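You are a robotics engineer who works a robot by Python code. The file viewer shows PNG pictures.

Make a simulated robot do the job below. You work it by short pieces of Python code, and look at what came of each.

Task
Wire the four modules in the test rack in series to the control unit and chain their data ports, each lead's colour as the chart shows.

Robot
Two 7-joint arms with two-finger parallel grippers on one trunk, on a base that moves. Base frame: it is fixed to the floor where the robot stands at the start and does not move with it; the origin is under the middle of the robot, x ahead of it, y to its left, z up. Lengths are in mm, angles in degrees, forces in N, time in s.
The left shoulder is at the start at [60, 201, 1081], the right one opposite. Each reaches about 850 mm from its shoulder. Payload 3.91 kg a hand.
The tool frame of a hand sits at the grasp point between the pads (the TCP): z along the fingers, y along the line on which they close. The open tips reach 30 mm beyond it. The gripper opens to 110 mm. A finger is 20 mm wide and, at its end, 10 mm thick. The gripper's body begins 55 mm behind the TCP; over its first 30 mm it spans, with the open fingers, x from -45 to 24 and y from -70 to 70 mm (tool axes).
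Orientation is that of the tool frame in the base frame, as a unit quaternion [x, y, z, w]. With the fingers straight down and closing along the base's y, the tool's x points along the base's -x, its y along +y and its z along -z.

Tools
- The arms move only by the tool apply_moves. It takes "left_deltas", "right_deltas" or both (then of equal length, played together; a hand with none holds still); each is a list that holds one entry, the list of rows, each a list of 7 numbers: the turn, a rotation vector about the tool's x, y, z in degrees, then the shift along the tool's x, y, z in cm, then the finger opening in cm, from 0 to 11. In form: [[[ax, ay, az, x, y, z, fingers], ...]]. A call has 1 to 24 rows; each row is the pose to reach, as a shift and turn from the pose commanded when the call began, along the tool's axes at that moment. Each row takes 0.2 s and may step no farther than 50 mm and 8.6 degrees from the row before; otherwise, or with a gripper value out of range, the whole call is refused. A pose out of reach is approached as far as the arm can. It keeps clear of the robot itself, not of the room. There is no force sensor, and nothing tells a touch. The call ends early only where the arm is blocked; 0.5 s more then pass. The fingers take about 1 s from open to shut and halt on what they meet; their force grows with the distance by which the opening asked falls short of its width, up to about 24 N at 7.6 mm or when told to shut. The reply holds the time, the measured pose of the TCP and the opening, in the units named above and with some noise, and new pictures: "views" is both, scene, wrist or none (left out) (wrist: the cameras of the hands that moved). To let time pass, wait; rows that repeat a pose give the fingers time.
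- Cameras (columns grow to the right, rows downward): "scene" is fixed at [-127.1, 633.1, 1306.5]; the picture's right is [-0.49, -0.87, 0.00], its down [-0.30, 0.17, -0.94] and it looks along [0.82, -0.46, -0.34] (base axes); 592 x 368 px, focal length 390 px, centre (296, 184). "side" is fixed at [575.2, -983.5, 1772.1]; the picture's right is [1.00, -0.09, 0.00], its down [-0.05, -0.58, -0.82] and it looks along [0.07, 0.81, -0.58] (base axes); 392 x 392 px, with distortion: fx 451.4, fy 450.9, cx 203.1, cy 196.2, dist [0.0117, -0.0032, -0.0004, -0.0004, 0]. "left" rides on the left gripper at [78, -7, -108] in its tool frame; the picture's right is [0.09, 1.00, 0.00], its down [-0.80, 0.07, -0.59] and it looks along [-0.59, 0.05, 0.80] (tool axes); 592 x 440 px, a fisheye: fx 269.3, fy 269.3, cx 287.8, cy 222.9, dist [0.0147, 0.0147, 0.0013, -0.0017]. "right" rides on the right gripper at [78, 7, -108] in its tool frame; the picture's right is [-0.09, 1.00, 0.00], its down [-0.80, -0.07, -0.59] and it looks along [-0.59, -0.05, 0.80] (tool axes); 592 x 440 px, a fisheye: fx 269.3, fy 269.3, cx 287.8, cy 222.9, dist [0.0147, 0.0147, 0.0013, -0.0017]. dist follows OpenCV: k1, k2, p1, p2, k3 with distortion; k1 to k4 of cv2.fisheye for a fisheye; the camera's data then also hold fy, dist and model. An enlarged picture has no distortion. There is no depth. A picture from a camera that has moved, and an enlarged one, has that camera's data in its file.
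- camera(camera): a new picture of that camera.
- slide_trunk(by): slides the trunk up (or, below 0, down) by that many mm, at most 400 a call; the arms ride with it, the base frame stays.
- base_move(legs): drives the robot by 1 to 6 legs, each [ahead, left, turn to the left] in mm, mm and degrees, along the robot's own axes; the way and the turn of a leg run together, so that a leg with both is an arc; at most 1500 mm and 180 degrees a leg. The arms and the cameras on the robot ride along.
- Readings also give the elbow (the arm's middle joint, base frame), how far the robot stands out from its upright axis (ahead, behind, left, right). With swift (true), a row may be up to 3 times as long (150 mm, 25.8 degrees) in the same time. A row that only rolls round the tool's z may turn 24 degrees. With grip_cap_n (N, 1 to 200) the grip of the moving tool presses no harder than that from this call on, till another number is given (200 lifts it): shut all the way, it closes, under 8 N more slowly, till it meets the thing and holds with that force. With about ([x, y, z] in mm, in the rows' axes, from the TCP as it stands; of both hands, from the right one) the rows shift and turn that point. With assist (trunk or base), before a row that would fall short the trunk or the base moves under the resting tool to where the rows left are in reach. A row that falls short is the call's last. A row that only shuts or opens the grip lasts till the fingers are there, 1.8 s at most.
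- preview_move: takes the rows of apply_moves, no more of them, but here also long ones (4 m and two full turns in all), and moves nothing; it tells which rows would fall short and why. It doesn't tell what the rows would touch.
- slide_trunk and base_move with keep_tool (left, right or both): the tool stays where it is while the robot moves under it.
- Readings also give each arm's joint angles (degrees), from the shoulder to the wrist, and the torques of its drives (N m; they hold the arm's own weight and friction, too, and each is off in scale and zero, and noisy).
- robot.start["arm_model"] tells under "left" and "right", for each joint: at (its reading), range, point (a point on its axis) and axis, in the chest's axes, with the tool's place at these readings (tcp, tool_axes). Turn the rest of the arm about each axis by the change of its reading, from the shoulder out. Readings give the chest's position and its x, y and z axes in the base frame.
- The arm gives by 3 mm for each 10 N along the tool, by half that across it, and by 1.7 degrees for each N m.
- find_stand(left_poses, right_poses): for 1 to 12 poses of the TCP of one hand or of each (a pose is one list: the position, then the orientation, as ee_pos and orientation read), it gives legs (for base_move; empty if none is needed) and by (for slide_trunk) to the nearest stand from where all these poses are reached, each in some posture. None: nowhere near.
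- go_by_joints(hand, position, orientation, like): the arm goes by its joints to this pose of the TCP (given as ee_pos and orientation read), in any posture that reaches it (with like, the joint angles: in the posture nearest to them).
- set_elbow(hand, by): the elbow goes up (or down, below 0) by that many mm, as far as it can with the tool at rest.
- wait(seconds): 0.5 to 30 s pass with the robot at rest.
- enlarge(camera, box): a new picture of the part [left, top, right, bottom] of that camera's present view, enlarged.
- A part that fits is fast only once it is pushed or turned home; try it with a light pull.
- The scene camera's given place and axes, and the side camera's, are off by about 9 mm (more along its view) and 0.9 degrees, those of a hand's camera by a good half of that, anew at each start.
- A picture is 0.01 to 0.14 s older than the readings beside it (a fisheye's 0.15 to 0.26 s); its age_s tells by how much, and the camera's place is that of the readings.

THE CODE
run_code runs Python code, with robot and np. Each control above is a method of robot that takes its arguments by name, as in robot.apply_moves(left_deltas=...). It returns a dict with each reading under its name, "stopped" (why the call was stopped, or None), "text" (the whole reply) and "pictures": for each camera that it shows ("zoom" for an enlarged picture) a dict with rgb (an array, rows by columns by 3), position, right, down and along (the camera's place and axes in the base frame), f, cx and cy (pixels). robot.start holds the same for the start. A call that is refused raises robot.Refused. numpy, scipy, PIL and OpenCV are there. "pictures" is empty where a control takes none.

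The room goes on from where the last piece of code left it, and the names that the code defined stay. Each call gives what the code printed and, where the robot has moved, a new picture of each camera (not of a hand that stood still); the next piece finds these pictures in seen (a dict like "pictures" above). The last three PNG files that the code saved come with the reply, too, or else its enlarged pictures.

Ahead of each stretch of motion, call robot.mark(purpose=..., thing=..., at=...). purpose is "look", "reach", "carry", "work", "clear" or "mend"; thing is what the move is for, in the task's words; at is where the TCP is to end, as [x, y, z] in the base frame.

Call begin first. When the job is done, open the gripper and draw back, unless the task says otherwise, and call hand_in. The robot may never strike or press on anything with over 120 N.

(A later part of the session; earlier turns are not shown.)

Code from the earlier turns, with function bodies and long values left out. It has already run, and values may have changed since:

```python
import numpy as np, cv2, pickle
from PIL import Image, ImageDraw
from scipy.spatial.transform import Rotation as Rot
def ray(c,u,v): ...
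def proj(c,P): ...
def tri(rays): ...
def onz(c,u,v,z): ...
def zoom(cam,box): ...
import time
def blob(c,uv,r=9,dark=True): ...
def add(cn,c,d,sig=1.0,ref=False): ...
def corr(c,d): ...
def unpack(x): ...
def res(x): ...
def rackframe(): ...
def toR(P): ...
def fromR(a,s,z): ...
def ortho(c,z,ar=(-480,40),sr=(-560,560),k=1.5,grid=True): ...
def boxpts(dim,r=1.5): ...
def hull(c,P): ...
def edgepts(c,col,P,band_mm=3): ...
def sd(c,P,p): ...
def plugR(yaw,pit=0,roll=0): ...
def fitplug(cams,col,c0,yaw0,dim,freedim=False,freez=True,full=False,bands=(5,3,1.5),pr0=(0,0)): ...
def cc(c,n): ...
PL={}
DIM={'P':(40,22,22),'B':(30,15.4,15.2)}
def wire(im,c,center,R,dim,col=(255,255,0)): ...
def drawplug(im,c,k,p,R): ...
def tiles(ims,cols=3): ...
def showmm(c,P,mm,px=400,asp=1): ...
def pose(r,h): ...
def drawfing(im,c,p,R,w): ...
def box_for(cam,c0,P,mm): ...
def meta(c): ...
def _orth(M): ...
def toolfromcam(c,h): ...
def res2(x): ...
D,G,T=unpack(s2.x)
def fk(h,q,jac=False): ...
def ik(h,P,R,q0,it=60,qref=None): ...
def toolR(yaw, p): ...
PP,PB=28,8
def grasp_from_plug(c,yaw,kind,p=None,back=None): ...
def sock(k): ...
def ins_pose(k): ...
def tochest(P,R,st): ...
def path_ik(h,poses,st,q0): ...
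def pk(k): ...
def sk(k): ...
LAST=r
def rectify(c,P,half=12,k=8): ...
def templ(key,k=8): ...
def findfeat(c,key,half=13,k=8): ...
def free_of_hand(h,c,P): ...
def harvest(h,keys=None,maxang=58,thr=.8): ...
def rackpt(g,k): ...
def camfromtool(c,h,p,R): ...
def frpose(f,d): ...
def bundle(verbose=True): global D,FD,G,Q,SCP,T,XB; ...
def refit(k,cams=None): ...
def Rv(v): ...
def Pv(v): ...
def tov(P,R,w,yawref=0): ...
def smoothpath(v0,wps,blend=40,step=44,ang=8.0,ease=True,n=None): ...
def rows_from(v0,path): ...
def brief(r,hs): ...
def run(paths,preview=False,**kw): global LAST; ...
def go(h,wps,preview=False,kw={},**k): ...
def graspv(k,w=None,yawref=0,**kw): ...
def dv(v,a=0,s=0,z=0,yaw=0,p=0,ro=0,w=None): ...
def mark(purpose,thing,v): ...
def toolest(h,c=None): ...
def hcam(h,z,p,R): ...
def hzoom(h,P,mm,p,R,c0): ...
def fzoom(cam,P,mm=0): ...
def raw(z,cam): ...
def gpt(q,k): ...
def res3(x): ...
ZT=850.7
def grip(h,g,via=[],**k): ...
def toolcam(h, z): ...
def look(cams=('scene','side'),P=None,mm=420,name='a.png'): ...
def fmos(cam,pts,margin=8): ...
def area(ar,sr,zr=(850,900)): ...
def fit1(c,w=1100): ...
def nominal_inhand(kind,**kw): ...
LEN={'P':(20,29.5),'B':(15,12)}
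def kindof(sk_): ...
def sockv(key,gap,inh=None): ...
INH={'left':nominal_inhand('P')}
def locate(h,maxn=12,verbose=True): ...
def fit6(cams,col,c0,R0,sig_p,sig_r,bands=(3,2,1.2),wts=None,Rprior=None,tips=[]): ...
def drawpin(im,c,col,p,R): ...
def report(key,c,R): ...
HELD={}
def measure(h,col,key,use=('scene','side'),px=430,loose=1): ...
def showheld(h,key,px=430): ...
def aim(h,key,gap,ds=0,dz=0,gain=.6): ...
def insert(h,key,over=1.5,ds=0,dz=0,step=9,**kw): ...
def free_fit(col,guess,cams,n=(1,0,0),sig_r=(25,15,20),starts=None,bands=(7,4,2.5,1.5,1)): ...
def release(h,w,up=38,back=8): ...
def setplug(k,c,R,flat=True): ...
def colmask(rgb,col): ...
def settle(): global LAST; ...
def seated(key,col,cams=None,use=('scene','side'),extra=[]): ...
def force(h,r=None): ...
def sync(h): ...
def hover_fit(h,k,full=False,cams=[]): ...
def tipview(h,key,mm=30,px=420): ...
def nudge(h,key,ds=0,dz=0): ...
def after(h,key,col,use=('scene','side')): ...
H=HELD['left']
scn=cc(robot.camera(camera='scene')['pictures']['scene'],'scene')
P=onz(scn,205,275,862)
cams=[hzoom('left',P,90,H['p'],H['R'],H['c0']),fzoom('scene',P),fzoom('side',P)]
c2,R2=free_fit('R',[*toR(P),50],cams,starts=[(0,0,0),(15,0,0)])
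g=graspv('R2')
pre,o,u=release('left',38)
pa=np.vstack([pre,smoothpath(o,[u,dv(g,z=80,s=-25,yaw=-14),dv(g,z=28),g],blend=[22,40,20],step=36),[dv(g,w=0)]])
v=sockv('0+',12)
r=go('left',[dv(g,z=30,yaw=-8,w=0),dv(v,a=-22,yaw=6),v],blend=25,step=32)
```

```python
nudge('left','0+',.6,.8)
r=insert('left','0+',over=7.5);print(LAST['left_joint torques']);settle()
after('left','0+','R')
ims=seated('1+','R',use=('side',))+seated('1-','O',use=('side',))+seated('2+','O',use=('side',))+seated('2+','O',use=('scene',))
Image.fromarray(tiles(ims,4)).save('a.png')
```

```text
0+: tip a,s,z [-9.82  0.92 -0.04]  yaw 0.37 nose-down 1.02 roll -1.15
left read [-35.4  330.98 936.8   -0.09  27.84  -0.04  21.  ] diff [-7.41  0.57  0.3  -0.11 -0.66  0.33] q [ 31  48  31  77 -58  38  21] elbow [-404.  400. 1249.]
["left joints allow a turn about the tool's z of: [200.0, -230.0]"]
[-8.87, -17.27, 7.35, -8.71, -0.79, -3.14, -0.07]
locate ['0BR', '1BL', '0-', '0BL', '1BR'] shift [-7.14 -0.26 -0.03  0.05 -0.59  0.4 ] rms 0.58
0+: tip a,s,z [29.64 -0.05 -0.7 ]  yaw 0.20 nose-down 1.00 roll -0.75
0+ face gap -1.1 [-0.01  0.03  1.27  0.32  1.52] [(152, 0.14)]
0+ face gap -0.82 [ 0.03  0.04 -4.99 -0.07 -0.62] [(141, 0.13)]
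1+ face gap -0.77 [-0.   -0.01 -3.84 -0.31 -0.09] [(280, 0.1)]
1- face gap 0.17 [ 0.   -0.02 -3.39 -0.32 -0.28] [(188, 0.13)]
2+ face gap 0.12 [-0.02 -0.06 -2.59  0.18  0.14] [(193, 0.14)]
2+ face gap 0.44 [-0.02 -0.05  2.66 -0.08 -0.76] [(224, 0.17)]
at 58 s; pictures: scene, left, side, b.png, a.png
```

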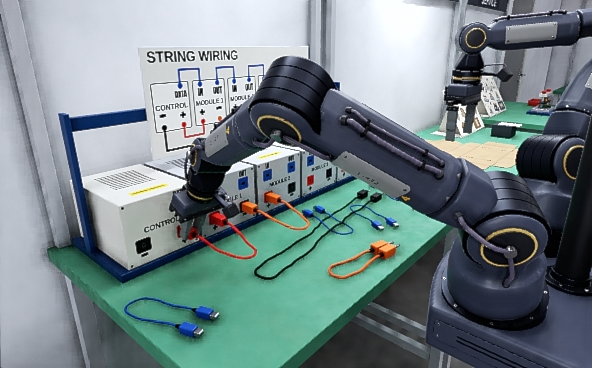

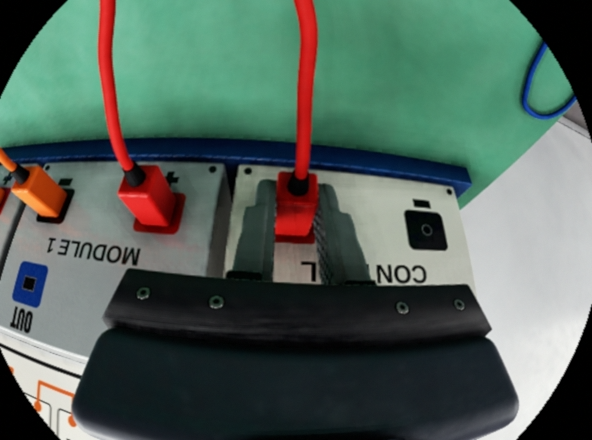

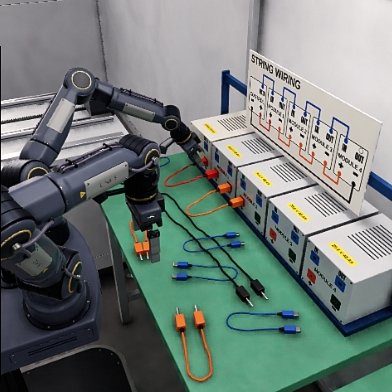

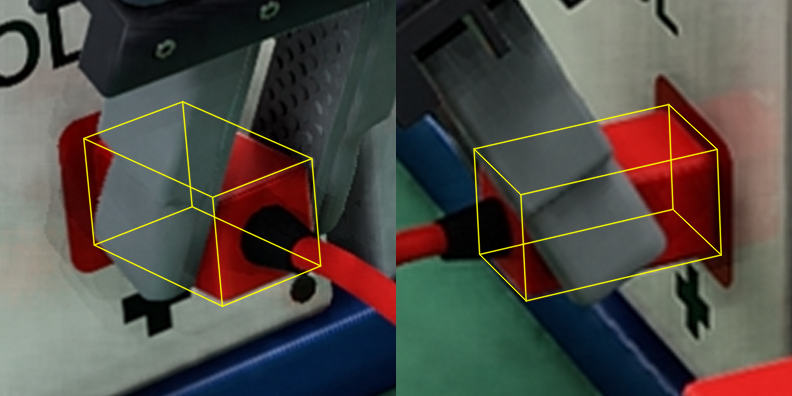

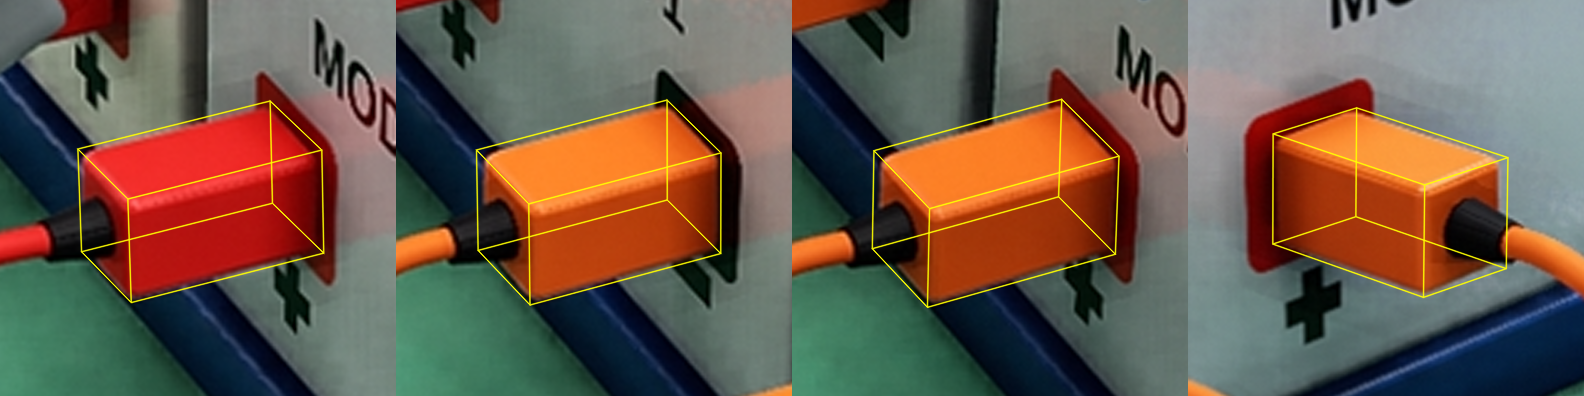

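```python
from scipy.interpolate import splprep,splev
import scipy.linalg as sla
PX={'K':[(1185,240),(1100,251),(1020,258),(940,254),(890,250),(840,258),(800,260),(750,267),(680,259),(600,264),(510,266),(460,275),(425,287),(414,320),(420,347),(450,361),(510,356),(600,357),(670,353),(720,342),(780,334),(850,331),(910,335),(970,324),(1020,319),(1080,326),(1130,318),(1190,312)],
'R':[(262,412),(248,385),(238,350),(222,315),(200,280),(191,255),(205,232),(230,226),(255,238),(285,268),(305,300),(313,345),(326,377)],
'O1':[(445,211),(500,216),(560,223),(610,227),(645,217),(657,187),(648,160),(625,147),(570,141),(520,142),(445,136)],
'O2':[(755,566),(700,562),(670,566),(630,558),(598,550),(583,518),(592,490),(625,477),(680,484),(720,490),(762,493)],
'O3':[(1310,607),(1380,627),(1440,646),(1480,654),(1507,640),(1517,610),(1505,585),(1470,570),(1435,557),(1390,552),(1325,538)],
'B1':[(92,380),(86,345),(83,305),(66,265),(55,225),(63,197),(90,187),(118,194),(140,225),(152,270),(156,320),(162,355)],
'B2':[(868,205),(860,250),(852,295),(840,330),(835,370),(850,400),(878,410),(905,395),(925,355),(933,310),(937,265),(946,228)],
'B3':[(995,430),(1020,395),(1045,355),(1055,318),(1075,285),(1103,270),(1130,280),(1143,310),(1135,350),(1105,392),(1078,430),(1060,462)],
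'B4':[(1383,240),(1365,285),(1340,330),(1317,365),(1309,400),(1325,428),(1350,438),(1378,422),(1400,385),(1418,335),(1435,295),(1448,274)]}
ENDS={'K':('Kb','Ka'),'R':('R1','R2'),'O1':('O1a','O1b'),'O2':('O2a','O2b'),'O3':('O3a','O3b'),'B1':('B1a','B1b'),'B2':('B2a','B2b'),'B3':('B3a','B3b'),'B4':('B4a','B4b')}
P0={k:(toR(PL[k][:3]),PL[k][3]-G[3]) for k in PL};P0['O1b']=(np.array([-54.4,287.8,861.7]),88.3);P0['R2']=(np.array([-241.1,318.1,861.7]),-149.1)
def skew(v):
    M=np.zeros(v.shape[:-1]+(3,3));M[...,0,1]=-v[...,2];M[...,0,2]=v[...,1];M[...,1,0]=v[...,2];M[...,1,2]=-v[...,0];M[...,2,0]=-v[...,1];M[...,2,1]=v[...,0];return M
def expm3(v):
    t=np.linalg.norm(v,axis=-1)[...,None,None]+1e-12;K=skew(v)/t;return np.eye(3)+np.sin(t)*K+(1-np.cos(t))*K@K
def logm3(R):
    v=np.stack([R[...,2,1]-R[...,1,2],R[...,0,2]-R[...,2,0],R[...,1,0]-R[...,0,1]],-1)/2;s_=np.linalg.norm(v,axis=-1);c=(np.trace(R,axis1=-2,axis2=-1)-1)/2
    return v*(np.arctan2(s_,c)/(s_+1e-12))[...,None]
FL=np.diag([-1,-1,1.])
class Lead: # mm, forces in units of the power cable's weight per mm; rack coordinates
    def __init__(s,name,Lg=100,mp=500,mu=.6,gj=.8,seg=20,w=1):
        b=name[0]=='B';s.name=name;s.hb,s.hw,s.pin,s.boot,s.r=(15,7.7,12,27,2) if b else(20,11,29.5,33,3);s.mu=mu
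        (c1,y1),(c2,y2)=[P0[k] for k in ENDS[name]];d1,d2=plugR(y1)[:,0],plugR(y2)[:,0];zc=ZT+s.hw
        pts=[(c1-d1*s.boot)[:2]]+[(40-y/1.5,560-x/1.5) for x,y in PX[name][1:-1]]+[(c2-d2*s.boot)[:2]]
        tck,_=splprep(np.array(pts).T,s=1);X=np.array(splev(np.linspace(0,1,600),tck)).T;S=np.r_[0,np.cumsum(np.linalg.norm(np.diff(X,axis=0),axis=1))];s.L=S[-1]
        n=int(round(s.L/seg));u=np.linspace(0,s.L,n+1);X=np.stack([np.interp(u,S,X[:,0]),np.interp(u,S,X[:,1])],1);d=np.diff(X,axis=0)
        s.len=np.r_[s.boot,np.linalg.norm(d,axis=1),s.boot];yaw=np.r_[y1+180,np.degrees(np.arctan2(d[:,1],d[:,0])),y2]
        s.R=np.array([plugR(y) for y in yaw]);s.x0=np.r_[c1[:2],zc];s.rest=np.swapaxes(s.R[:-1],1,2)@s.R[1:];s.N=N=n+2
        s.kb=np.outer(Lg**3*w/(s.L/n)*np.ones(N-1),[gj,1,1]);s.kb[[0,-1]]*=2
        bi=[];lo=[];rad=[];ms=[]
        for i in range(1,N-1):bi.append(i);lo.append([s.len[i]/2,0,0]);rad.append(s.r);ms.append(w*s.len[i])
        for i,off,sg in((0,0,-1),(N-1,s.boot,1)):
            for a in(1,-1):
                for b_ in(1,-1):
                    for c in(1,-1):bi.append(i);lo.append([off+a*(s.hb-1.5),b_*(s.hw-1.5),c*(s.hw-1.5)]);rad.append(1.5);ms.append(mp/8.6)
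            bi.append(i);lo.append([off+sg*(s.hb+s.pin-3),0,0]);rad.append(4 if b else 3);ms.append(mp*.6/8.6)
        s.bi,s.lo,s.rad,s.m=map(np.array,(bi,lo,rad,ms));s.hold={};s.mask=(s.bi[:,None]>=np.arange(N)[None,:]);s.fn=np.zeros(len(bi));s.floor=None
    def geo(s,x0,R):
        J=x0+np.vstack([np.zeros(3),np.cumsum(R[:,:,0]*s.len[:,None],0)]);return J,J[s.bi]+np.einsum('nij,nj->ni',R[s.bi],s.lo)
    def plug(s,e):
        J,_=s.geo(s.x0,s.R);return (J[0],s.R[0]@FL) if e==0 else(J[-1],s.R[-1])
    def ground(s,X):
        z=np.where((X[:,0]<-412)|(np.abs(X[:,1])>540),0,ZT)
        return z if s.floor is None else np.maximum(z,s.floor(X))
    def step(s,it=6,visc=.004):
        _,Xp=s.geo(s.x0,s.R);N=s.N;kc=600.;eps=.15;gz=s.ground(Xp);gz=np.where(Xp[:,2]<gz-4,0,gz);gz=np.where((gz==0)&(Xp[:,0]>-412)&(np.abs(Xp[:,1])<540)&(Xp[:,2]>ZT-4),ZT,gz)
        tg=[]
        for e,(c,Rr) in s.hold.items():
            idx=np.arange(N-2+9*e,N-2+9*e+8);off=np.array([0 if e==0 else s.boot,0,0]);tg.append((idx,c+(s.lo[idx]-off)@(Rr@FL if e==0 else Rr).T))
        def terms(x0,R,fn):
            J,X=s.geo(x0,R);th=logm3(np.swapaxes(s.rest,1,2)@np.swapaxes(R[:-1],1,2)@R[1:])
            pen=np.maximum(gz+s.rad-X[:,2],0);wall=np.maximum(X[:,0]+s.rad+np.where(X[:,2]<870,5,0),0)*(X[:,2]<1020)*(np.abs(X[:,1])<490)*~np.isin(s.bi,[0 if e==0 else N-1 for e in s.hold])
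            u=(X-Xp);un=np.sqrt((u[:,:2]**2).sum(1)+eps**2)
            E=.5*(s.kb*th**2).sum()+(s.m*X[:,2]).sum()+.5*kc*(pen**2+wall**2).sum()+(s.mu*fn*un).sum()+.5*visc*(s.m[:,None]*u**2).sum()
            g=visc*s.m[:,None]*u;W=visc*s.m[:,None]*np.ones(3)+0.;g[:,2]+=s.m-kc*pen;W[:,2]+=kc*(pen>0);g[:,0]+=kc*wall;W[:,0]+=kc*(wall>0)
            g[:,:2]+=(s.mu*fn/un)[:,None]*u[:,:2];W[:,:2]+=(s.mu*fn/un)[:,None]
            for idx,Tg in tg:E+=.5*300*((X[idx]-Tg)**2).sum();g[idx]+=300*(X[idx]-Tg);W[idx]+=300
            return E,g,W,J,X,th,pen
        for k in range(it):
            E,g,W,J,X,th,pen=terms(s.x0,s.R,s.fn)
            A=-skew(X[:,None,:]-J[None,:N,:])@s.R[None]*s.mask[:,:,None,None]
            Jm=np.concatenate([np.tile(np.eye(3),(len(X),1)),A.transpose(0,2,1,3).reshape(3*len(X),3*N)],1)
            Hh=Jm.T@(W.reshape(-1,1)*Jm);gr=Jm.T@g.ravel();Hh[np.arange(6,3*N+3),np.arange(6,3*N+3)]+=s.kb.ravel();gr[6:]+=(s.kb*th).ravel()
            dx=-sla.solve(Hh+1e-6*np.eye(len(gr)),gr,assume_a='pos',check_finite=False);al=1.
            for ls in range(9):
                rel=np.concatenate([s.R[:1],np.swapaxes(s.R[:-1],1,2)@s.R[1:]])@expm3(al*dx[3:].reshape(-1,3));R=rel.copy()
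                for i in range(1,N):R[i]=R[i-1]@rel[i]
                o=terms(s.x0+al*dx[:3],R,s.fn)
                if o[0]<E:s.x0=s.x0+al*dx[:3];s.R=R;pen=o[6];break
                al*=.4
            s.fn=.7*s.fn+.3*np.minimum(kc*pen,3*s.m.max()*4)
        u,_,vt=np.linalg.svd(s.R);s.R=u@vt
    def relax(s,n=15):
        for i in range(n):s.step()
    def move(s,paths,sub=6,rec=None): # paths: end -> list of (a,s,z,yaw[,nose-down,roll]) of the plug's centre
        n=len(next(iter(paths.values())))
        for i in range(1,n):
            for t in np.arange(1,sub+1)/sub:
                for e,p in paths.items():v=np.r_[np.array(p[i-1],float)*(1-t)+np.array(p[i],float)*t,0,0];s.hold[e]=(v[:3],plugR(*v[3:6]))
                s.step()
            if rec is not None:rec.append(s.geo(s.x0,s.R)[0])
    def state(s,e):
        c,Rr=s.plug(e);return np.r_[c,Rot.from_matrix(Rr).as_euler('ZYX',degrees=True)]
def cpath(wps,blend=40,n=None):
    V=[np.r_[w,np.zeros(7-len(w))] for w in wps];return np.vstack([V[0],smoothpath(V[0],V[1:],blend=blend,ease=False,n=n)])[:,:6]
def cen(a,s_,z,y):return [a+14*np.cos(np.radians(y)),s_+14*np.sin(np.radians(y)),z-22,y]
def trial(**kw):
    L=Lead('R',**kw);L.relax(8);o=[]
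    L.move({0:cpath([L.state(0)[:4],cen(-252.7,366,974,-149.6),cen(-242.7,341,1059,-134.6)])});L.relax();o.append(L.state(1))
    L.move({0:cpath([cen(-242.7,341,1059,-134.6),cen(-242.7,333,1114,-120.6),cen(-190,275,1135,-60),cen(-140,255,1125,0)],60)},sub=4);L.relax();o.append(L.state(1))
    L.move({0:cpath([cen(-140,255,1125,0),cen(-115,245,973,0),cen(-75,240,938,0),[-20,240,916,0]],45)});L.relax();o.append(L.state(1))
    return np.array(o),L
print('seen\n',np.array([[-226.5,319,877,-141,27,34],[-204,319,892,37,55,35],[-125.5,364,862,67.5,0,0]]))
t=time.time();o,L=trial();print(o,L.L,time.time()-t)
```

```text
seen
 [[-226.5  319.   877.  -141.    27.    34. ]
 [-204.   319.   892.    37.    55.    35. ]
 [-125.5  364.   862.    67.5    0.     0. ]]
[[-245.34  311.13  870.77 -139.38   21.76  -33.7 ]
 [-259.31  257.63  888.06  124.7    49.19  -25.29]
 [-243.95  256.33  861.47  132.97   -0.1    -0.56]] 295.87981273309856 1.9120447635650635
at 58 s; pictures: none, as the robot has not moved
```

```python
import os,itertools
print(os.cpu_count())
def trialO(**kw):
    L=Lead('O1',**kw);L.relax(8);o=[]
    L.move({0:cpath([L.state(0)[:4],cen(-110.7,274.7,929,88.8),cen(-262,70,935,15)],35)});L.relax(8);o.append(L.state(1))
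    L.move({0:cpath([cen(-262,70,935,15),cen(-215,170,935,-3),cen(-122,148,938,0),cen(-77,140,938,0),[-20,140,916,0]],50)});L.relax(8);o.append(L.state(1))
    return np.array(o),L
SR=np.array([[-226.5,319,877,-141,27,34],[-204,319,892,37,55,35],[-125.5,364,862,67.5,0,0]]);SO=np.array([[-150,85,862,45,0,0],[-49.6,53.4,863.4,-26.5,2,2]])
def score(o,S_):
    d=o-S_;d[:,3]=(d[:,3]+180)%360-180;d[:,5]=(d[:,5]+45)%90-45;return np.sqrt((d**2).sum(1))
resu=[];t=time.time()
for Lg,mp,mu,gj in itertools.product([80,100,125],[300,600],[.3,.6],[.4,1.]):
    o,_=trial(Lg=Lg,mp=mp,mu=mu,gj=gj);o2,_=trialO(Lg=Lg,mp=mp,mu=mu,gj=gj);sc_=np.r_[score(o,SR),score(o2,SO)]
    resu.append((sc_.sum(),(Lg,mp,mu,gj),sc_.round()))
    if time.time()-t>100:break
for x in sorted(resu,key=lambda x:x[0])[:10]:print(x)
```

```text
2
(np.float64(226.38840436790738), (125, 300, 0.3, 1.0), array([10., 18., 18., 85., 96.]))
(np.float64(287.44137684713064), (125, 300, 0.3, 0.4), array([20., 48., 38., 85., 97.]))
(np.float64(362.3973402199628), (125, 300, 0.6, 1.0), array([ 12.,  35., 108.,  74., 134.]))
(np.float64(413.4512613056499), (125, 300, 0.6, 0.4), array([ 24.,  65., 137.,  59., 128.]))
(np.float64(426.76168842931315), (125, 600, 0.3, 1.0), array([ 19.,  75., 127.,  76., 129.]))
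(np.float64(453.522371448819), (125, 600, 0.6, 1.0), array([ 21.,  95., 160.,  47., 130.]))
(np.float64(495.18449966988476), (125, 600, 0.3, 0.4), array([ 30., 114., 154.,  72., 125.]))
(np.float64(521.3912728357309), (100, 300, 0.6, 1.0), array([ 30., 146., 171.,  69., 106.]))
(np.float64(521.5548677625259), (100, 300, 0.3, 1.0), array([ 30.,  84., 188.,  67., 152.]))
(np.float64(534.6400205379641), (125, 600, 0.6, 0.4), array([ 32., 138., 175.,  62., 128.]))
at 58 s; pictures: none, as the robot has not moved
```

```python
t=time.time()
for Lg,mp,mu,gj in itertools.product([115,135,160],[200,300,450],[.35,.6],[.8,1.4]):
    o,_=trial(Lg=Lg,mp=mp,mu=mu,gj=gj);o2,_=trialO(Lg=Lg,mp=mp,mu=mu,gj=gj);sc_=np.r_[score(o,SR),score(o2,SO)]
    resu.append((round(sc_.sum()),(Lg,mp,mu,gj),sc_.round(),o2[:,[0,1,3]].round().ravel()))
    if time.time()-t>130:break
for x in sorted(resu,key=lambda x:x[0])[:10]:print(x)
def drawlead(im,c,J,col=(255,255,0)):
    uv=proj(c,[fromR(*j) for j in J]);cv2.polylines(im,[(uv*16).astype(np.int32)],False,col,1,cv2.LINE_AA,4)
m1=fit1(fmos('scene',area((-230,-20),(30,330),(860,930))),800);im=m1['rgb'].copy()
for Lg,col in((100,(255,0,255)),(125,(255,255,0)),(160,(0,255,255))):
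    L=Lead('O1',Lg=Lg,mp=300,mu=.3);L.move({0:cpath([L.state(0)[:4],[-200,200,1000,0],[-20,140,916,0]],n=14),1:cpath([L.state(1)[:4],[-200,130,1000,0],[-20,50,916,0]],n=14)});L.relax();drawlead(im,m1,L.geo(L.x0,L.R)[0],col)
Image.fromarray(im).save('a.png')
```

```text
(np.float64(226.38840436790738), (125, 300, 0.3, 1.0), array([10., 18., 18., 85., 96.]))
(249, (135, 300, 0.35, 1.4), array([24., 25., 21., 89., 90.]), array([-237.,   76.,   36., -121.,   19.,  -66.]))
(271, (135, 450, 0.35, 1.4), array([ 10.,  16.,  55.,  86., 104.]), array([-236.,   84.,   39., -139.,   31.,  -73.]))
(278, (135, 300, 0.35, 0.8), array([17., 42., 50., 87., 81.]), array([-237.,   84.,   38., -114.,   22.,  -63.]))
(280, (115, 200, 0.35, 0.8), array([ 12.,  25.,  15.,  84., 145.]), array([-233.,   87.,   41., -174.,   13.,  -89.]))
(np.float64(287.44137684713064), (125, 300, 0.3, 0.4), array([20., 48., 38., 85., 97.]))
(288, (115, 200, 0.35, 1.4), array([ 11.,  16.,  24.,  84., 153.]), array([-234.,   84.,   39., -181.,   14.,  -92.]))
(289, (135, 200, 0.6, 1.4), array([34., 44., 25., 89., 97.]), array([-237.,   80.,   37., -129.,   24.,  -69.]))
(307, (160, 450, 0.35, 1.4), array([41., 40., 39., 93., 94.]), array([-241.,   74.,   36., -128.,   21.,  -67.]))
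(309, (135, 300, 0.6, 0.8), array([ 14.,  38.,  56.,  82., 118.]), array([-232.,   89.,   41., -154.,   42.,  -81.]))
at 58 s; pictures: a.png
```

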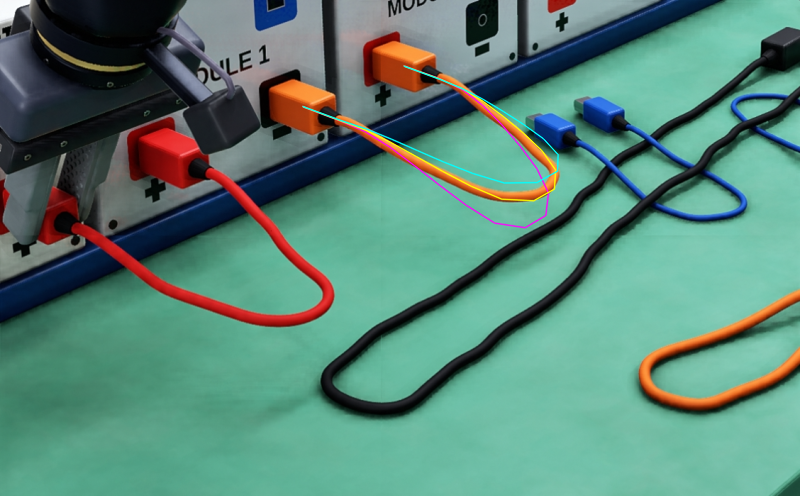

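```python
PAR=dict(Lg=128,mp=320,mu=.33,gj=1.1)
def canvas(k=.62):
    im=np.full((int(520*k),int(1200*k),3),255,np.uint8);f=lambda P:np.stack([(600-np.atleast_2d(P)[:,1])*k,(20-np.atleast_2d(P)[:,0])*k],1)
    cv2.rectangle(im,tuple(f([0,540])[0].astype(int)),tuple(f([-412,-540])[0].astype(int)),(200,235,215),-1)
    for s_ in(430,330,240,140,50,-50,-140,-240,-330,-430):cv2.circle(im,tuple(f([0,s_])[0].astype(int)),3,(0,0,0),-1)
    return im,f
def pl(im,f,J,col,t=1):cv2.polylines(im,[(f(J)*16).astype(np.int32)],False,col,t,cv2.LINE_AA,4)
REST={n:Lead(n,**PAR) for n in PX};RJ={n:L.geo(L.x0,L.R)[0] for n,L in REST.items()}
def plot(rec,L,others=('O2','O3','B1','B2','B3','B4'),every=2,title=''):
    im,f=canvas()
    for n in others:pl(im,f,RJ[n],(255,140,0) if n[0]=='O' else(0,80,255),2)
    for a,b in((330,240),(140,50)):pl(im,f,np.array([[0,a],[-170,a-10],[-192,(a+b)/2],[-170,b+10],[0,b]]),(255,0,0),1)
    for J in rec[::every]:
        for i in range(len(J)-1):pl(im,f,J[i:i+2],(120,120,120) if J[i,2]<ZT+14 else(215,190,230))
    J=L.geo(L.x0,L.R)[0]
    for i in range(len(J)-1):pl(im,f,J[i:i+2],(0,0,0) if J[i,2]<ZT+14 else(160,0,200),2)
    cv2.putText(im,title+f' zmax {J[3:-3,2].max()-ZT:.0f}',(5,im.shape[0]-8),0,.45,(0,0,0),1);return im
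print(REST['K'].L)
ims=[];t=time.time()
def scen(steps,title,name='K',others=('O2','O3','B1','B2','B3','B4'),**kw):
    L=Lead(name,**{**PAR,'seg':27 if name=='K' else 20,**kw});L.relax(5);rec=[]
    for st in steps:
        ps={e:cpath([np.r_[L.hold[e][0],L.yaw[e]] if e in L.hold else L.state(e)[:4]]+w,60) for e,w in st.items()};n=max(len(p) for p in ps.values())
        ps={e:cpath([p[0][:4]]+st[e],60,n=n-1) for e,p in ps.items()}
        L.yaw={**getattr(L,'yaw',{}),**{e:p[-1][3] for e,p in ps.items()}}
        L.move(ps,sub=4,rec=rec);L.relax(6)
    L.relax(10);ims.append(plot(rec,L,others,title=title));return L
scen([{0:[[-120,-262,910,-88],[-100,-420,916,0],[-20,-430,916,0]]},{1:[[-200,-400,1000,-88],[-250,0,1080,-60],[-200,350,1050,0],[-100,430,930,0],[-20,430,916,0]]}],'U: Kb right first')
scen([{1:[[-168,-262,1000,-88],[-250,0,1120,-60],[-200,350,1050,0],[-100,430,930,0],[-20,430,916,0]]},{0:[[-120,-300,910,-88],[-100,-420,916,0],[-20,-430,916,0]]}],'U: Ka left first')
scen([{1:[[-168,-262,1000,-88],[-250,0,1120,-88]]},{0:[[-120,-262,910,-88],[-100,-420,916,0],[-20,-430,916,0]]},{1:[[-200,350,1050,0],[-100,430,930,0],[-20,430,916,0]]}],'U: two hands')
scen([{0:[[-120,-262,1000,-88],[-200,0,1120,-40]]},{1:[[-168,-262,910,-88],[-100,-420,916,0],[-20,-430,916,0]]},{0:[[-150,350,1050,0],[-100,430,930,0],[-20,430,916,0]]}],'N: two hands')
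Image.fromarray(tiles(ims,2)).save('a.png');print(time.time()-t)
```

```text
1070.7449637830487
11.434069395065308
at 58 s; pictures: a.png
```

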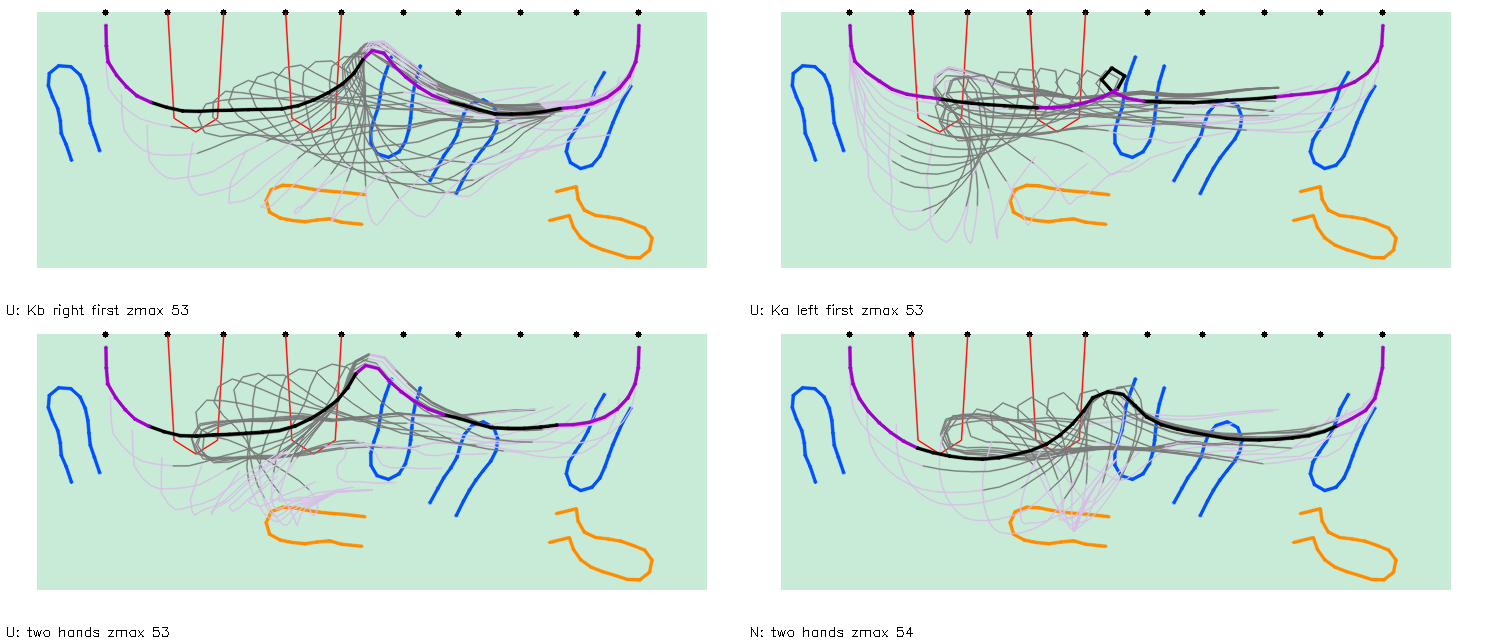

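```python
PB=18
def refit_now(k,use=('side','scene'),bands=(6,3,2,1.5)):
    cams=[fzoom(u,PL[k][:3]) for u in use];b=k[0]=='B'
    x,e,n_=fitplug(cams,k[0],PL[k][:3],PL[k][3],DIM['B' if b else 'P'],freez=False,bands=bands);print(k,toR(x[:3]),round(x[3]-G[3],1),'moved',(toR(x[:3])-toR(PL[k][:3]))[:2],round(e,2),n_);PL[k]=x;return cams
for k in('B2a','B2b','B4a','B4b'):refit_now(k)
MD2=fmos('side',area((-400,-20),(-480,150)))
Image.fromarray(ortho(MD2,856,(-430,10),(-520,250),1.4)).save('a.png')
```

```text
B2a [-81.07 -31.38 858.3 ] -20.3 moved [-10.16  -0.78] 0.48 [178, 272]
B2b [-88.5  -76.57 858.3 ] -16.9 moved [-3.25  0.57] 0.36 [182, 162]
B4a [ -95.8 -373.9  858.3] -28.3 moved [0.01 0.21] 0.21 [151, 71]
B4b [-118.18 -416.17  858.3 ] -28.1 moved [-0.02  0.52] 0.09 [156, 0]
at 58 s; pictures: a.png
```

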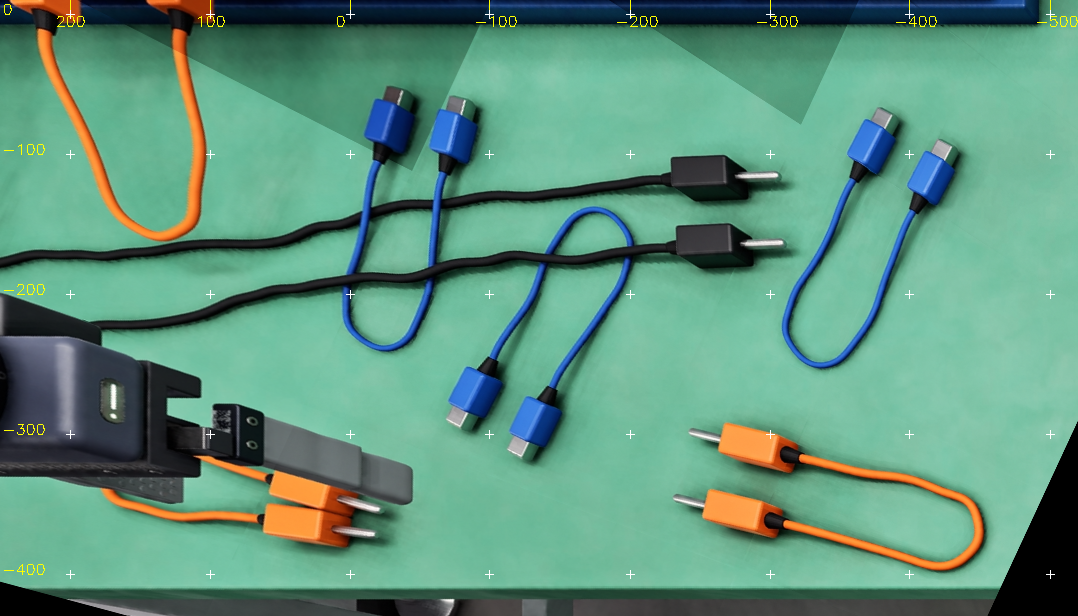

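```python
refit_now('B2a',bands=(3,2,1.2))
def grasp_from_plug(c,yaw,kind,p=None,back=None):
    p=(PB if kind=='B' else PP) if p is None else p
    R=toolR(yaw,p);d=plugR(yaw)[:,0];back=2 if back is None else back
    H=7.6 if kind=='B' else 11;pr=np.radians(p);low=(c[2]-H)+(1.6 if kind=='B' else 2.0)
    tipz=low+10*np.sin(pr);zc=30-(c[2]-tipz)/np.cos(pr)
    return c-d*back-R[:,2]*zc,R
g=graspv('B2a');print(g)
pre,o,u=release('left',38,up=45)
pa=np.vstack([pre,smoothpath(o,[u,dv(g,z=115,s=50,a=-8,yaw=4),dv(g,z=35)],blend=[25,50])])
mark('reach','blue lead',g)
r=run({'left':pa},views='none');settle()
x=hover_fit('left','B2a')
```

```text
B2a [-80.87 -31.25 858.3 ] -21.7 moved [0.19 0.13] 0.42 [178, 231]
[-90.47 -27.43 883.92 -21.7   18.     0.    32.  ]
left read [-92.35 -29.04 917.   -21.71  18.19   0.29  32.  ] diff [-1.88 -1.6  -1.92 -0.01  0.19  0.29] q [ -5  63  32  76 -64  52  39] elbow [-323.  228. 1236.]
["left joints allow a turn about the tool's z of: [210.0, -200.0]"]
sync [-1.13 -0.86 -1.24 -0.04  0.08  0.17]
B2a shift [0.33 0.78 0.  ] 6.38 0.26299237190688685 [153]
at 62 s; pictures: scene, left, side, a.png
```

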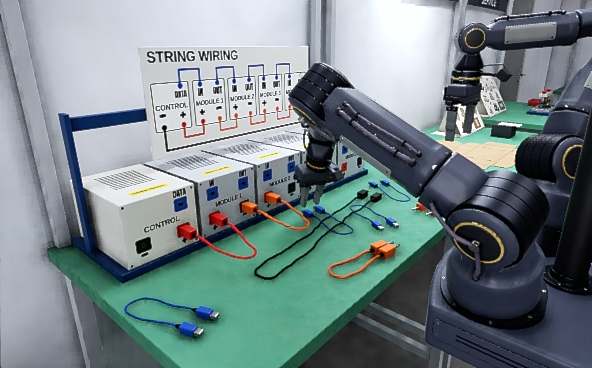

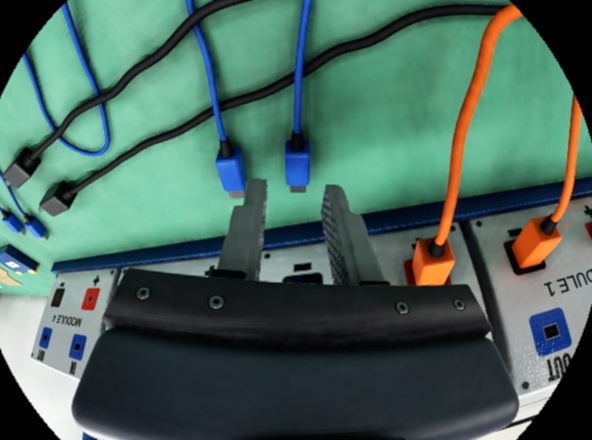

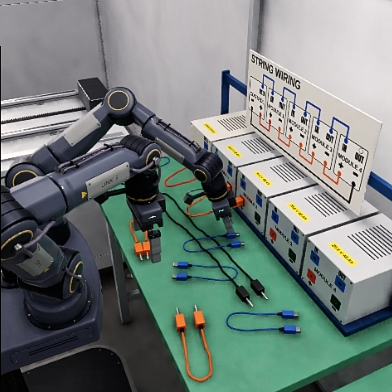

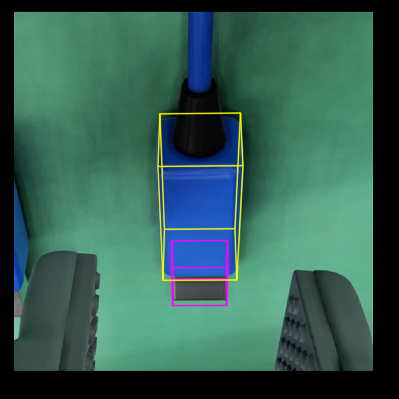

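```python
print(fitplug([hzoom('left',x[:3],60,*toolest('left')),fzoom('side',x[:3]),fzoom('scene',x[:3])],'B',x[:3],x[3],DIM['B'],freedim=True,bands=(1.5,1)))
PL['B2a']=x;g=graspv('B2a')
r=run({'left':grip('left',g,step=22)},views='none');assert 11<r['left_width']<19
mark('carry','blue lead',[-320,240,884,-80,18,0,0])
r=go('left',[dv(g,z=60,w=0),dv(g,z=200,a=8,w=0)],step=28);settle()
look(P=fromR(-130,-40,950),mm=360)
```

```text
(array([757.15, 100.33, 859.02,   2.75,   0.  ,   0.  ,  29.38,  15.97,  15.03]), 0.19399541655222224, [161, 271, 159])
left read [-91.03 -28.34 883.4  -15.13  18.08   0.05  15.1 ] diff [-0.53 -0.6  -0.52  0.19  0.08  0.05] q [ -7  66  28  76 -67  49  48] elbow [-319.  211. 1226.]
["left joints allow a turn about the tool's z of: [220.0, -200.0]"]
left read [ -81.43  -27.67 1083.5   -15.13   18.08    0.05   15.1 ] diff [ 1.07  0.07 -0.42  0.19  0.08  0.05] q [-11  53  37  62 -54  73  34] elbow [-357.  218. 1290.]
["left joints allow a turn about the tool's z of: [210.0, -150.0]"]
at 67 s; pictures: scene, left, side, a.png
```

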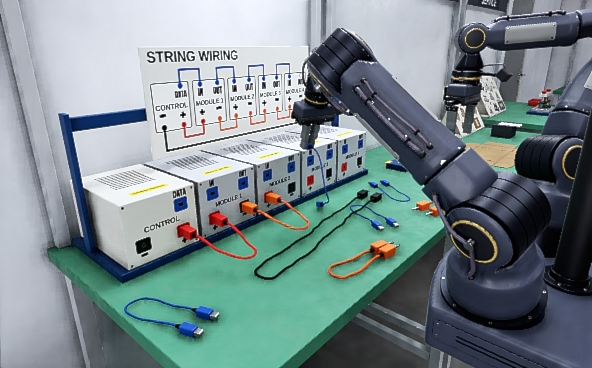

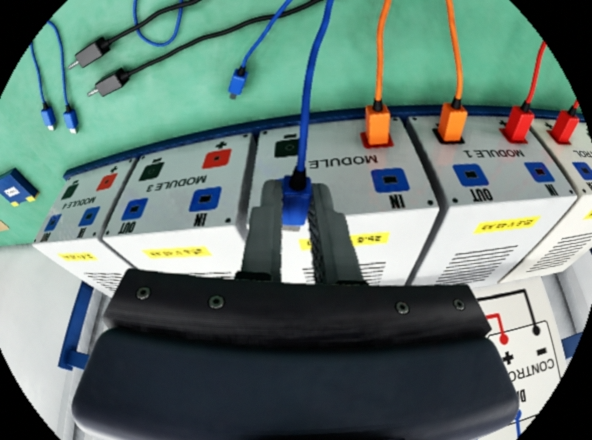

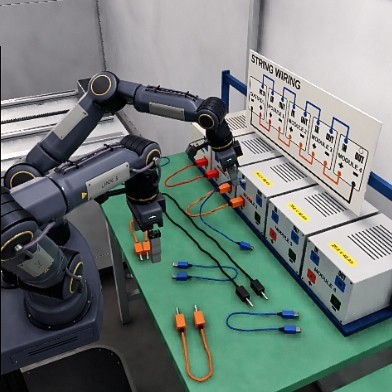

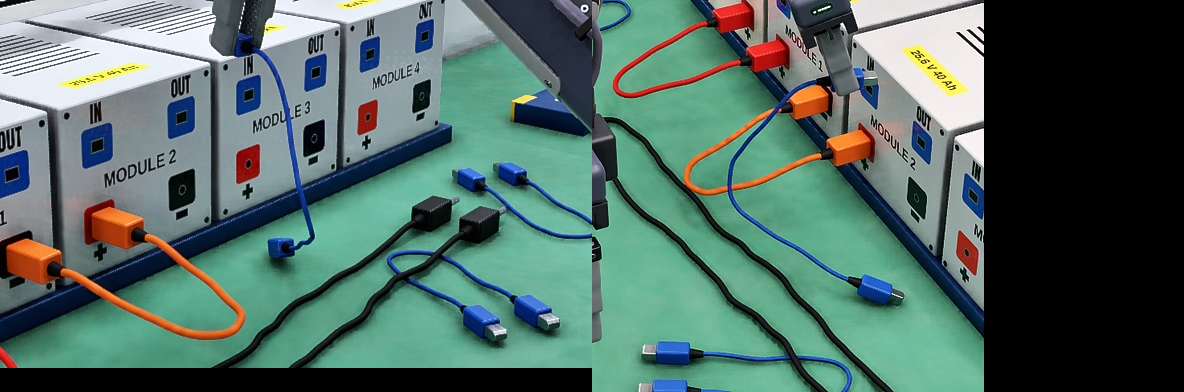

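```python
DIM['B']=(29.8,16,15)
p,R,c0=sync('left');hc=hcam('left',c0,p,R);scn=cc(robot.camera(camera='scene')['pictures']['scene'],'scene');sdc=cc(robot.camera(camera='side')['pictures']['side'],'side')
P,e=tri([ray(hc,237,83),ray(scn,319,204),ray(sdc,245,246)]);print(toR(P),e)
cams=[hzoom('left',P,100,p,R,c0),fzoom('scene',P),fzoom('side',P)]
cB,RB=free_fit('B',[*toR(P),-35,20],cams,starts=[(0,0,0),(0,0,25),(0,0,-25)],bands=(5,3,2,1.2))
sB=np.r_[toR(cB),Rot.from_matrix(plugR(G[3]).T@RB).as_euler('ZYX',degrees=True)]
def cenB(a,s_,z,y):return [a+10*np.cos(np.radians(y)),s_+10*np.sin(np.radians(y)),z-25.6,y]
mB=fit1(fmos('side',area((-220,-40),(-130,0),(850,1070))),700);im=mB['rgb'].copy();LB={}
for (Lg,mp),col in zip([(85,270),(100,270),(115,270),(100,400)],[(255,0,255),(255,255,0),(0,255,255),(255,0,0)]):
    L=Lead('B2',Lg=Lg,mp=mp,mu=.33,gj=1.1);L.relax(5);L.move({0:cpath([L.state(0)[:4],[-80.5,-30.5,858.5,-15.3],cenB(-82.5,-27.7,1083.9,-15.3)])});L.relax()
    print(Lg,mp,L.state(1),L.L);drawlead(im,mB,L.geo(L.x0,L.R)[0],col);LB[Lg,mp]=L
Image.fromarray(im).save('b.png')
```

```text
sync [ 0.16 -0.49 -0.44  0.12  0.08  0.03]
[-68.52 -99.78 863.98] [1.0595804229697579, 1.3581425695744511, 0.37898642259807175]
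plug at [-70.01 -99.39 865.35] yaw,nose-down,roll [-35.28  18.7   -2.46] [(169, 0.19), (270, 0.14), (172, 0.1)]
85 270 [-83.54 -90.13 864.22 -38.61  24.24  80.  ] 294.5841078156387
100 270 [-81.92 -87.76 867.57 -32.56  33.32  66.43] 294.5841078156387
115 270 [-94.19 -79.12 870.39 -28.12  41.55  57.38] 294.5841078156387
100 400 [-83.21 -87.41 866.36 -33.83  30.47  68.04] 294.5841078156387
at 67 s; pictures: a.png, b.png
```

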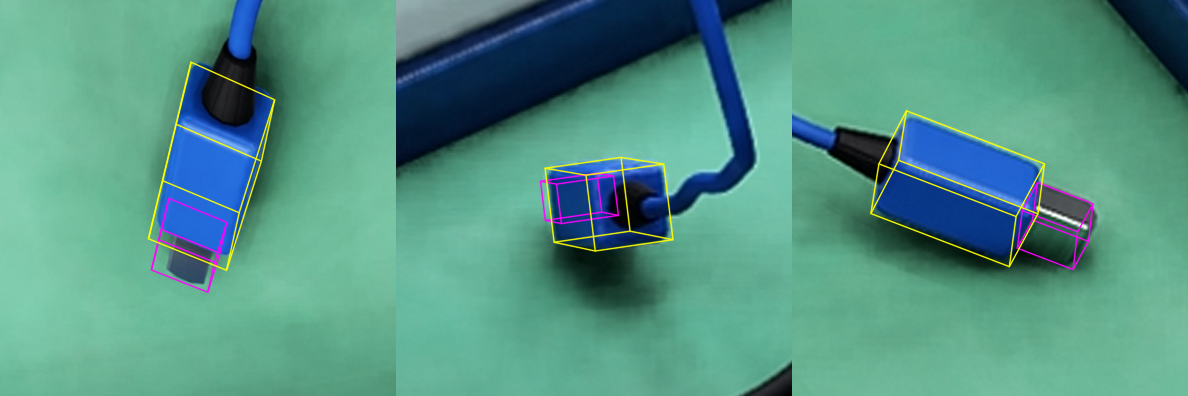

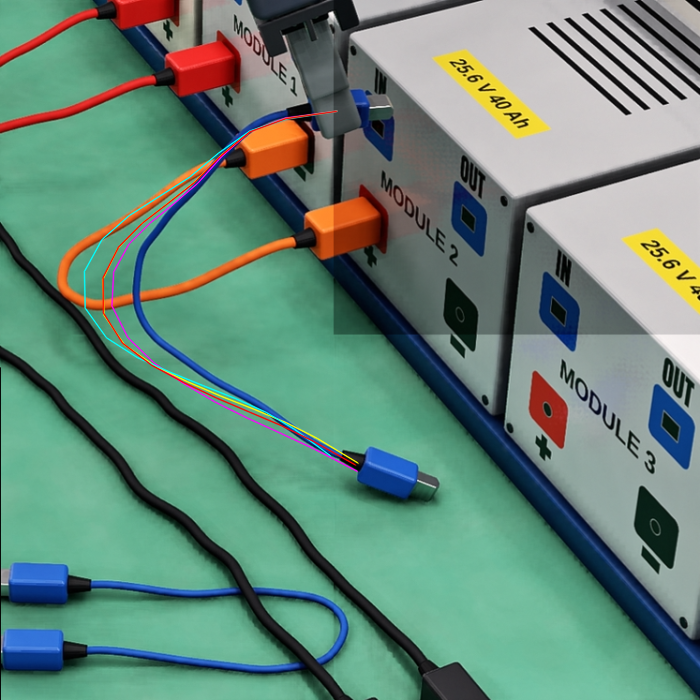

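```python
def maskdist(c,col):
    m=(colmask(c['rgb'],col)>0).astype(np.uint8);return cv2.distanceTransform(1-m,cv2.DIST_L2,3)
mB2=fit1(fmos('scene',area((-220,-40),(-130,0),(850,1070))),700)
DT=[(c,maskdist(c,'B')) for c in(mB,mB2)]
def curveerr(L,DT):
    J=L.geo(L.x0,L.R)[0][2:-1];e=[]
    for c,d in DT:
        Pw=np.array([fromR(*j) for j in J]);uv=proj(c,Pw).round().astype(int).clip(0,np.array(d.shape[::-1])-1);e.append(d[uv[:,1],uv[:,0]]*np.linalg.norm(Pw[0]-c['position'])/c['f'])
    return float(np.mean(e))
sB[5]+=90;out=[]
for Lg,mp,mu,gj in itertools.product([62,72,85],[250,400,600],[.33,.6],[.7,1.3]):
    L=Lead('B2',Lg=Lg,mp=mp,mu=mu,gj=gj);L.relax(5);L.move({0:cpath([L.state(0)[:4],[-80.5,-30.5,858.5,-15.3],cenB(-82.5,-27.7,1083.9,-15.3)])});L.relax()
    out.append((round(curveerr(L,DT),2),round(np.linalg.norm(L.state(1)-sB),1),(Lg,mp,mu,gj),L.state(1).round()))
for o in sorted(out,key=lambda o:o[0]+o[1]/5)[:8]:print(o)
```

```text
(4.13, np.float64(16.9), (72, 250, 0.33, 1.3), array([-83., -92., 862., -42.,  17.,  90.]))
(4.31, np.float64(19.2), (85, 250, 0.33, 1.3), array([-84., -90., 864., -38.,  24.,  80.]))
(4.64, np.float64(18.9), (72, 250, 0.6, 1.3), array([-83., -88., 862., -41.,  18.,  90.]))
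(4.77, np.float64(18.6), (85, 400, 0.33, 1.3), array([-84., -88., 863., -38.,  20.,  89.]))
(4.59, np.float64(20.1), (72, 250, 0.33, 0.7), array([-85., -90., 862., -44.,  18.,  90.]))
(4.59, np.float64(21.0), (85, 250, 0.33, 0.7), array([-83., -91., 865., -40.,  25.,  76.]))
(4.72, np.float64(21.2), (85, 250, 0.6, 1.3), array([-84., -88., 864., -37.,  25.,  79.]))
(4.97, np.float64(20.1), (85, 400, 0.6, 1.3), array([-85., -87., 863., -38.,  20.,  89.]))
at 67 s; pictures: 498_zoom.png, 499_zoom.png
```

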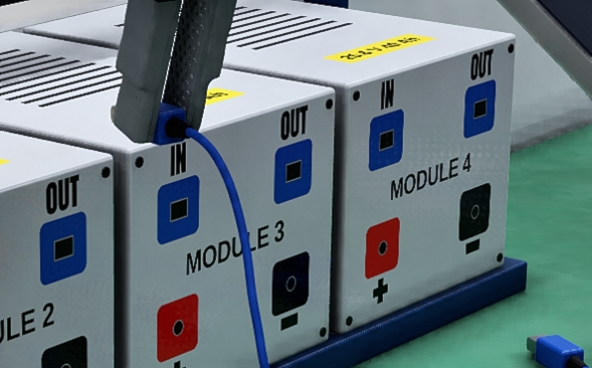

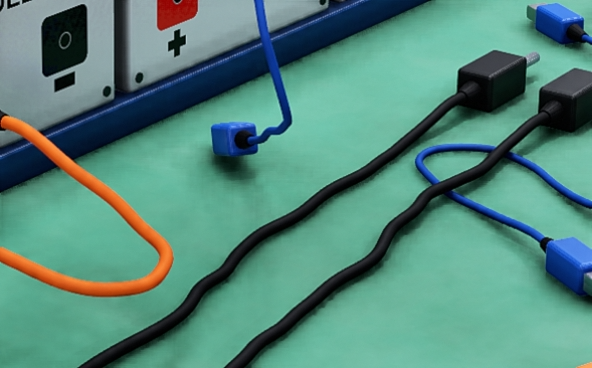

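```python
import copy
PARB=dict(Lg=76,mp=260,mu=.33,gj=1.2)
VAR=[PARB,dict(Lg=68,mp=330,mu=.5,gj=.9),dict(Lg=86,mp=230,mu=.3,gj=1.4)]
def drive(L,e,wps,rec=None,sub=4,blend=50):
    st=getattr(L,'cur',{});v0=st[e] if e in L.hold else np.r_[L.state(e)[:4],0,0]
    if e not in L.hold:
        v0[3]=(v0[3]-wps[0][3]+180)%360-180+wps[0][3];v0[5]=round(L.state(e)[5]/90)*90;L.r0=v0[5]
    p=cpath([v0]+[np.r_[w,np.zeros(6-len(w))]+[0,0,0,0,0,L.r0] for w in wps],blend);L.move({e:p},sub=sub,rec=rec);L.cur={**st,e:p[-1]};L.relax(6)
def letgo(L,e):L.hold.pop(e);L.relax(10)
def tryblue(name,e,wps,L0=None):
    for P_ in VAR:
        L=Lead(name,**P_);L.relax(4);drive(L,e,wps);print('   ',L.state(1-e).round())
t=time.time()
print('B1b->0D');tryblue('B1',1,[[-223,440,900,-161],[-170,350,985,-60],[-80,330,981,0],[-15,330,981,0]])
print('B1a->1I');tryblue('B1',0,[[-238,486,900,-161],[-200,330,985,-70],[-80,240,981,0],[-15,240,981,0]])
print('B1a->0D');tryblue('B1',0,[[-238,486,900,-161],[-190,380,985,-70],[-80,330,981,0],[-15,330,981,0]])
print('B1b->1I');tryblue('B1',1,[[-223,440,900,-161],[-170,300,985,-60],[-80,240,981,0],[-15,240,981,0]])
for e,k in((0,'a'),(1,'b')):
    for s_ in(-50,-140):
        c,y=P0['B3'+k];print('B3'+k,s_);tryblue('B3',e,[[c[0],c[1],900,y],[-190,s_,985,70],[-80,s_,981,0],[-15,s_,981,0]])
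print(time.time()-t)
```

```text
B1b->0D
    [-223.  472.  858.  134.   -0.   90.]
    [-240.  490.  858.  141.    0.    1.]
    [-238.  433.  858.  147.    0.   90.]
B1a->1I
    [-249.  326.  858.  153.    0.  -90.]
    [-254.  389.  861.  139.   -0.   33.]
    [-243.  305.  858.  156.    1.  -89.]
B1a->0D
    [-225.  388.  858.  166.    1.  -91.]
    [-226.  416.  858.  158.    0.  -90.]
    [-219.  364.  863. -177.   13. -113.]
B1b->1I
    [-206.  400.  858.  126.   -0.   90.]
    [-210.  430.  858.  129.    0.    1.]
    [-222.  367.  858.  137.    0.   90.]
B3a -50
    [-269. -119.  858. -159.    0.  -90.]
    [-293. -133.  858. -159.    0.   -1.]
    [-262. -101.  858. -164.    0.  -89.]
B3a -140
    [-278. -138.  858.  180.    0.  -90.]
    [-291. -143.  858. -180.    0.  -90.]
    [-265. -128.  858.  175.    0.  -89.]
B3b -50
    [-260.  -64.  859.  179.    0.  101.]
    [-271.  -73.  858. -173.   -0.   90.]
    [-256.  -53.  860.  165.    9.  180.]
B3b -140
    [-241.  -83.  858.  156.    0.   91.]
    [-261.  -80.  858.  157.   -0.   90.]
    [-214.  -91.  859.  149.    5.   91.]
22.76261878013611
at 67 s; pictures: none, as the robot has not moved
```

```python
ims=[]
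def laytest(name,e,pre,wps,title='',others=('O2','O3','B1','B3','B4')):
    for i,P_ in enumerate(VAR):
        L=Lead(name,**P_);L.relax(4);rec=[];drive(L,e,pre);h=L.state(1-e).round();drive(L,e,wps,rec=rec);letgo(L,e)
        print(title,'hang',h,'->',L.state(e).round()[[0,1,3,5]],L.state(1-e).round()[[0,1,3,5]])
        if i==0:ims.append(plot(rec,L,others,every=1,title=title))
pre=[[-80.5,-30.5,1060,-15.3],[-80,-30,1230,-15],[-250,150,1230,-50]]
laytest('B2',0,pre+[[-320,200,1215,-70]],[[-300,215,1050,-70],[-285,240,930,-75],[-290,240,858.5,-85]],'A')
laytest('B2',0,pre+[[-300,230,1215,-40]],[[-280,270,1050,-40],[-270,310,930,-40],[-270,310,858.5,-45]],'B')
laytest('B2',0,pre+[[-250,250,1215,-15]],[[-240,290,1050,-15],[-250,340,930,-10],[-255,340,858.5,-10]],'C')
laytest('B2',0,pre+[[-330,180,1215,-90]],[[-310,200,1050,-90],[-260,240,930,-90],[-295,230,858.5,-90]],'D')
Image.fromarray(tiles(ims,2)).save('a.png')
```

```text
A hang [-355.  255.  915.   37.   89.  -89.] -> [-295.  240. -113.    0.] [-340.  266. -112.    0.]
A hang [-346.  250.  907.   31.   87.  -91.] -> [-295.  239. -112.    0.] [-328.  269. -111.    0.]
A hang [-365.  259.  926. -146.   88.   81.] -> [-293.  241. -100.    0.] [-358.  257. -106.    0.]
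B hang [-357.  260.  915.   66.   89.  -90.] -> [-273.  307.  -67.    0.] [-341.  283.  -76.    0.]
B hang [-348.  260.  907.   61.   87.  -91.] -> [-272.  304.  -78.    0.] [-336.  288.  -91.    0.]
B hang [-369.  258.  926. -116.   88.   81.] -> [-273.  309.  -59.    0.] [-355.  274.  -76.    0.]
C hang [-315.  253.  915.   93.   89.  -87.] -> [-256.  335.  -37.    0.] [-308.  281.  -47.    0.]
C hang [-306.  257.  907.   87.   87.  -90.] -> [-253.  331.  -53.    0.] [-303.  287.  -67.    0.]
C hang [-324.  246.  926.  -92.   88.   80.] -> [-256.  336.  -27.    0.] [-314.  260.  -47.    0.]
D hang [-344.  244.  915.   18.   89.  -88.] -> [-300.  232. -120.    0.] [-323.  253. -108.    0.]
D hang [-338.  236.  907.   12.   87.  -90.] -> [-301.  230. -125.    0.] [-314.  252. -117.    0.]
D hang [-353.  251.  926. -166.   88.   80.] -> [-297.  233. -112.    0.] [-338.  256. -107.    0.]
at 67 s; pictures: a.png
```

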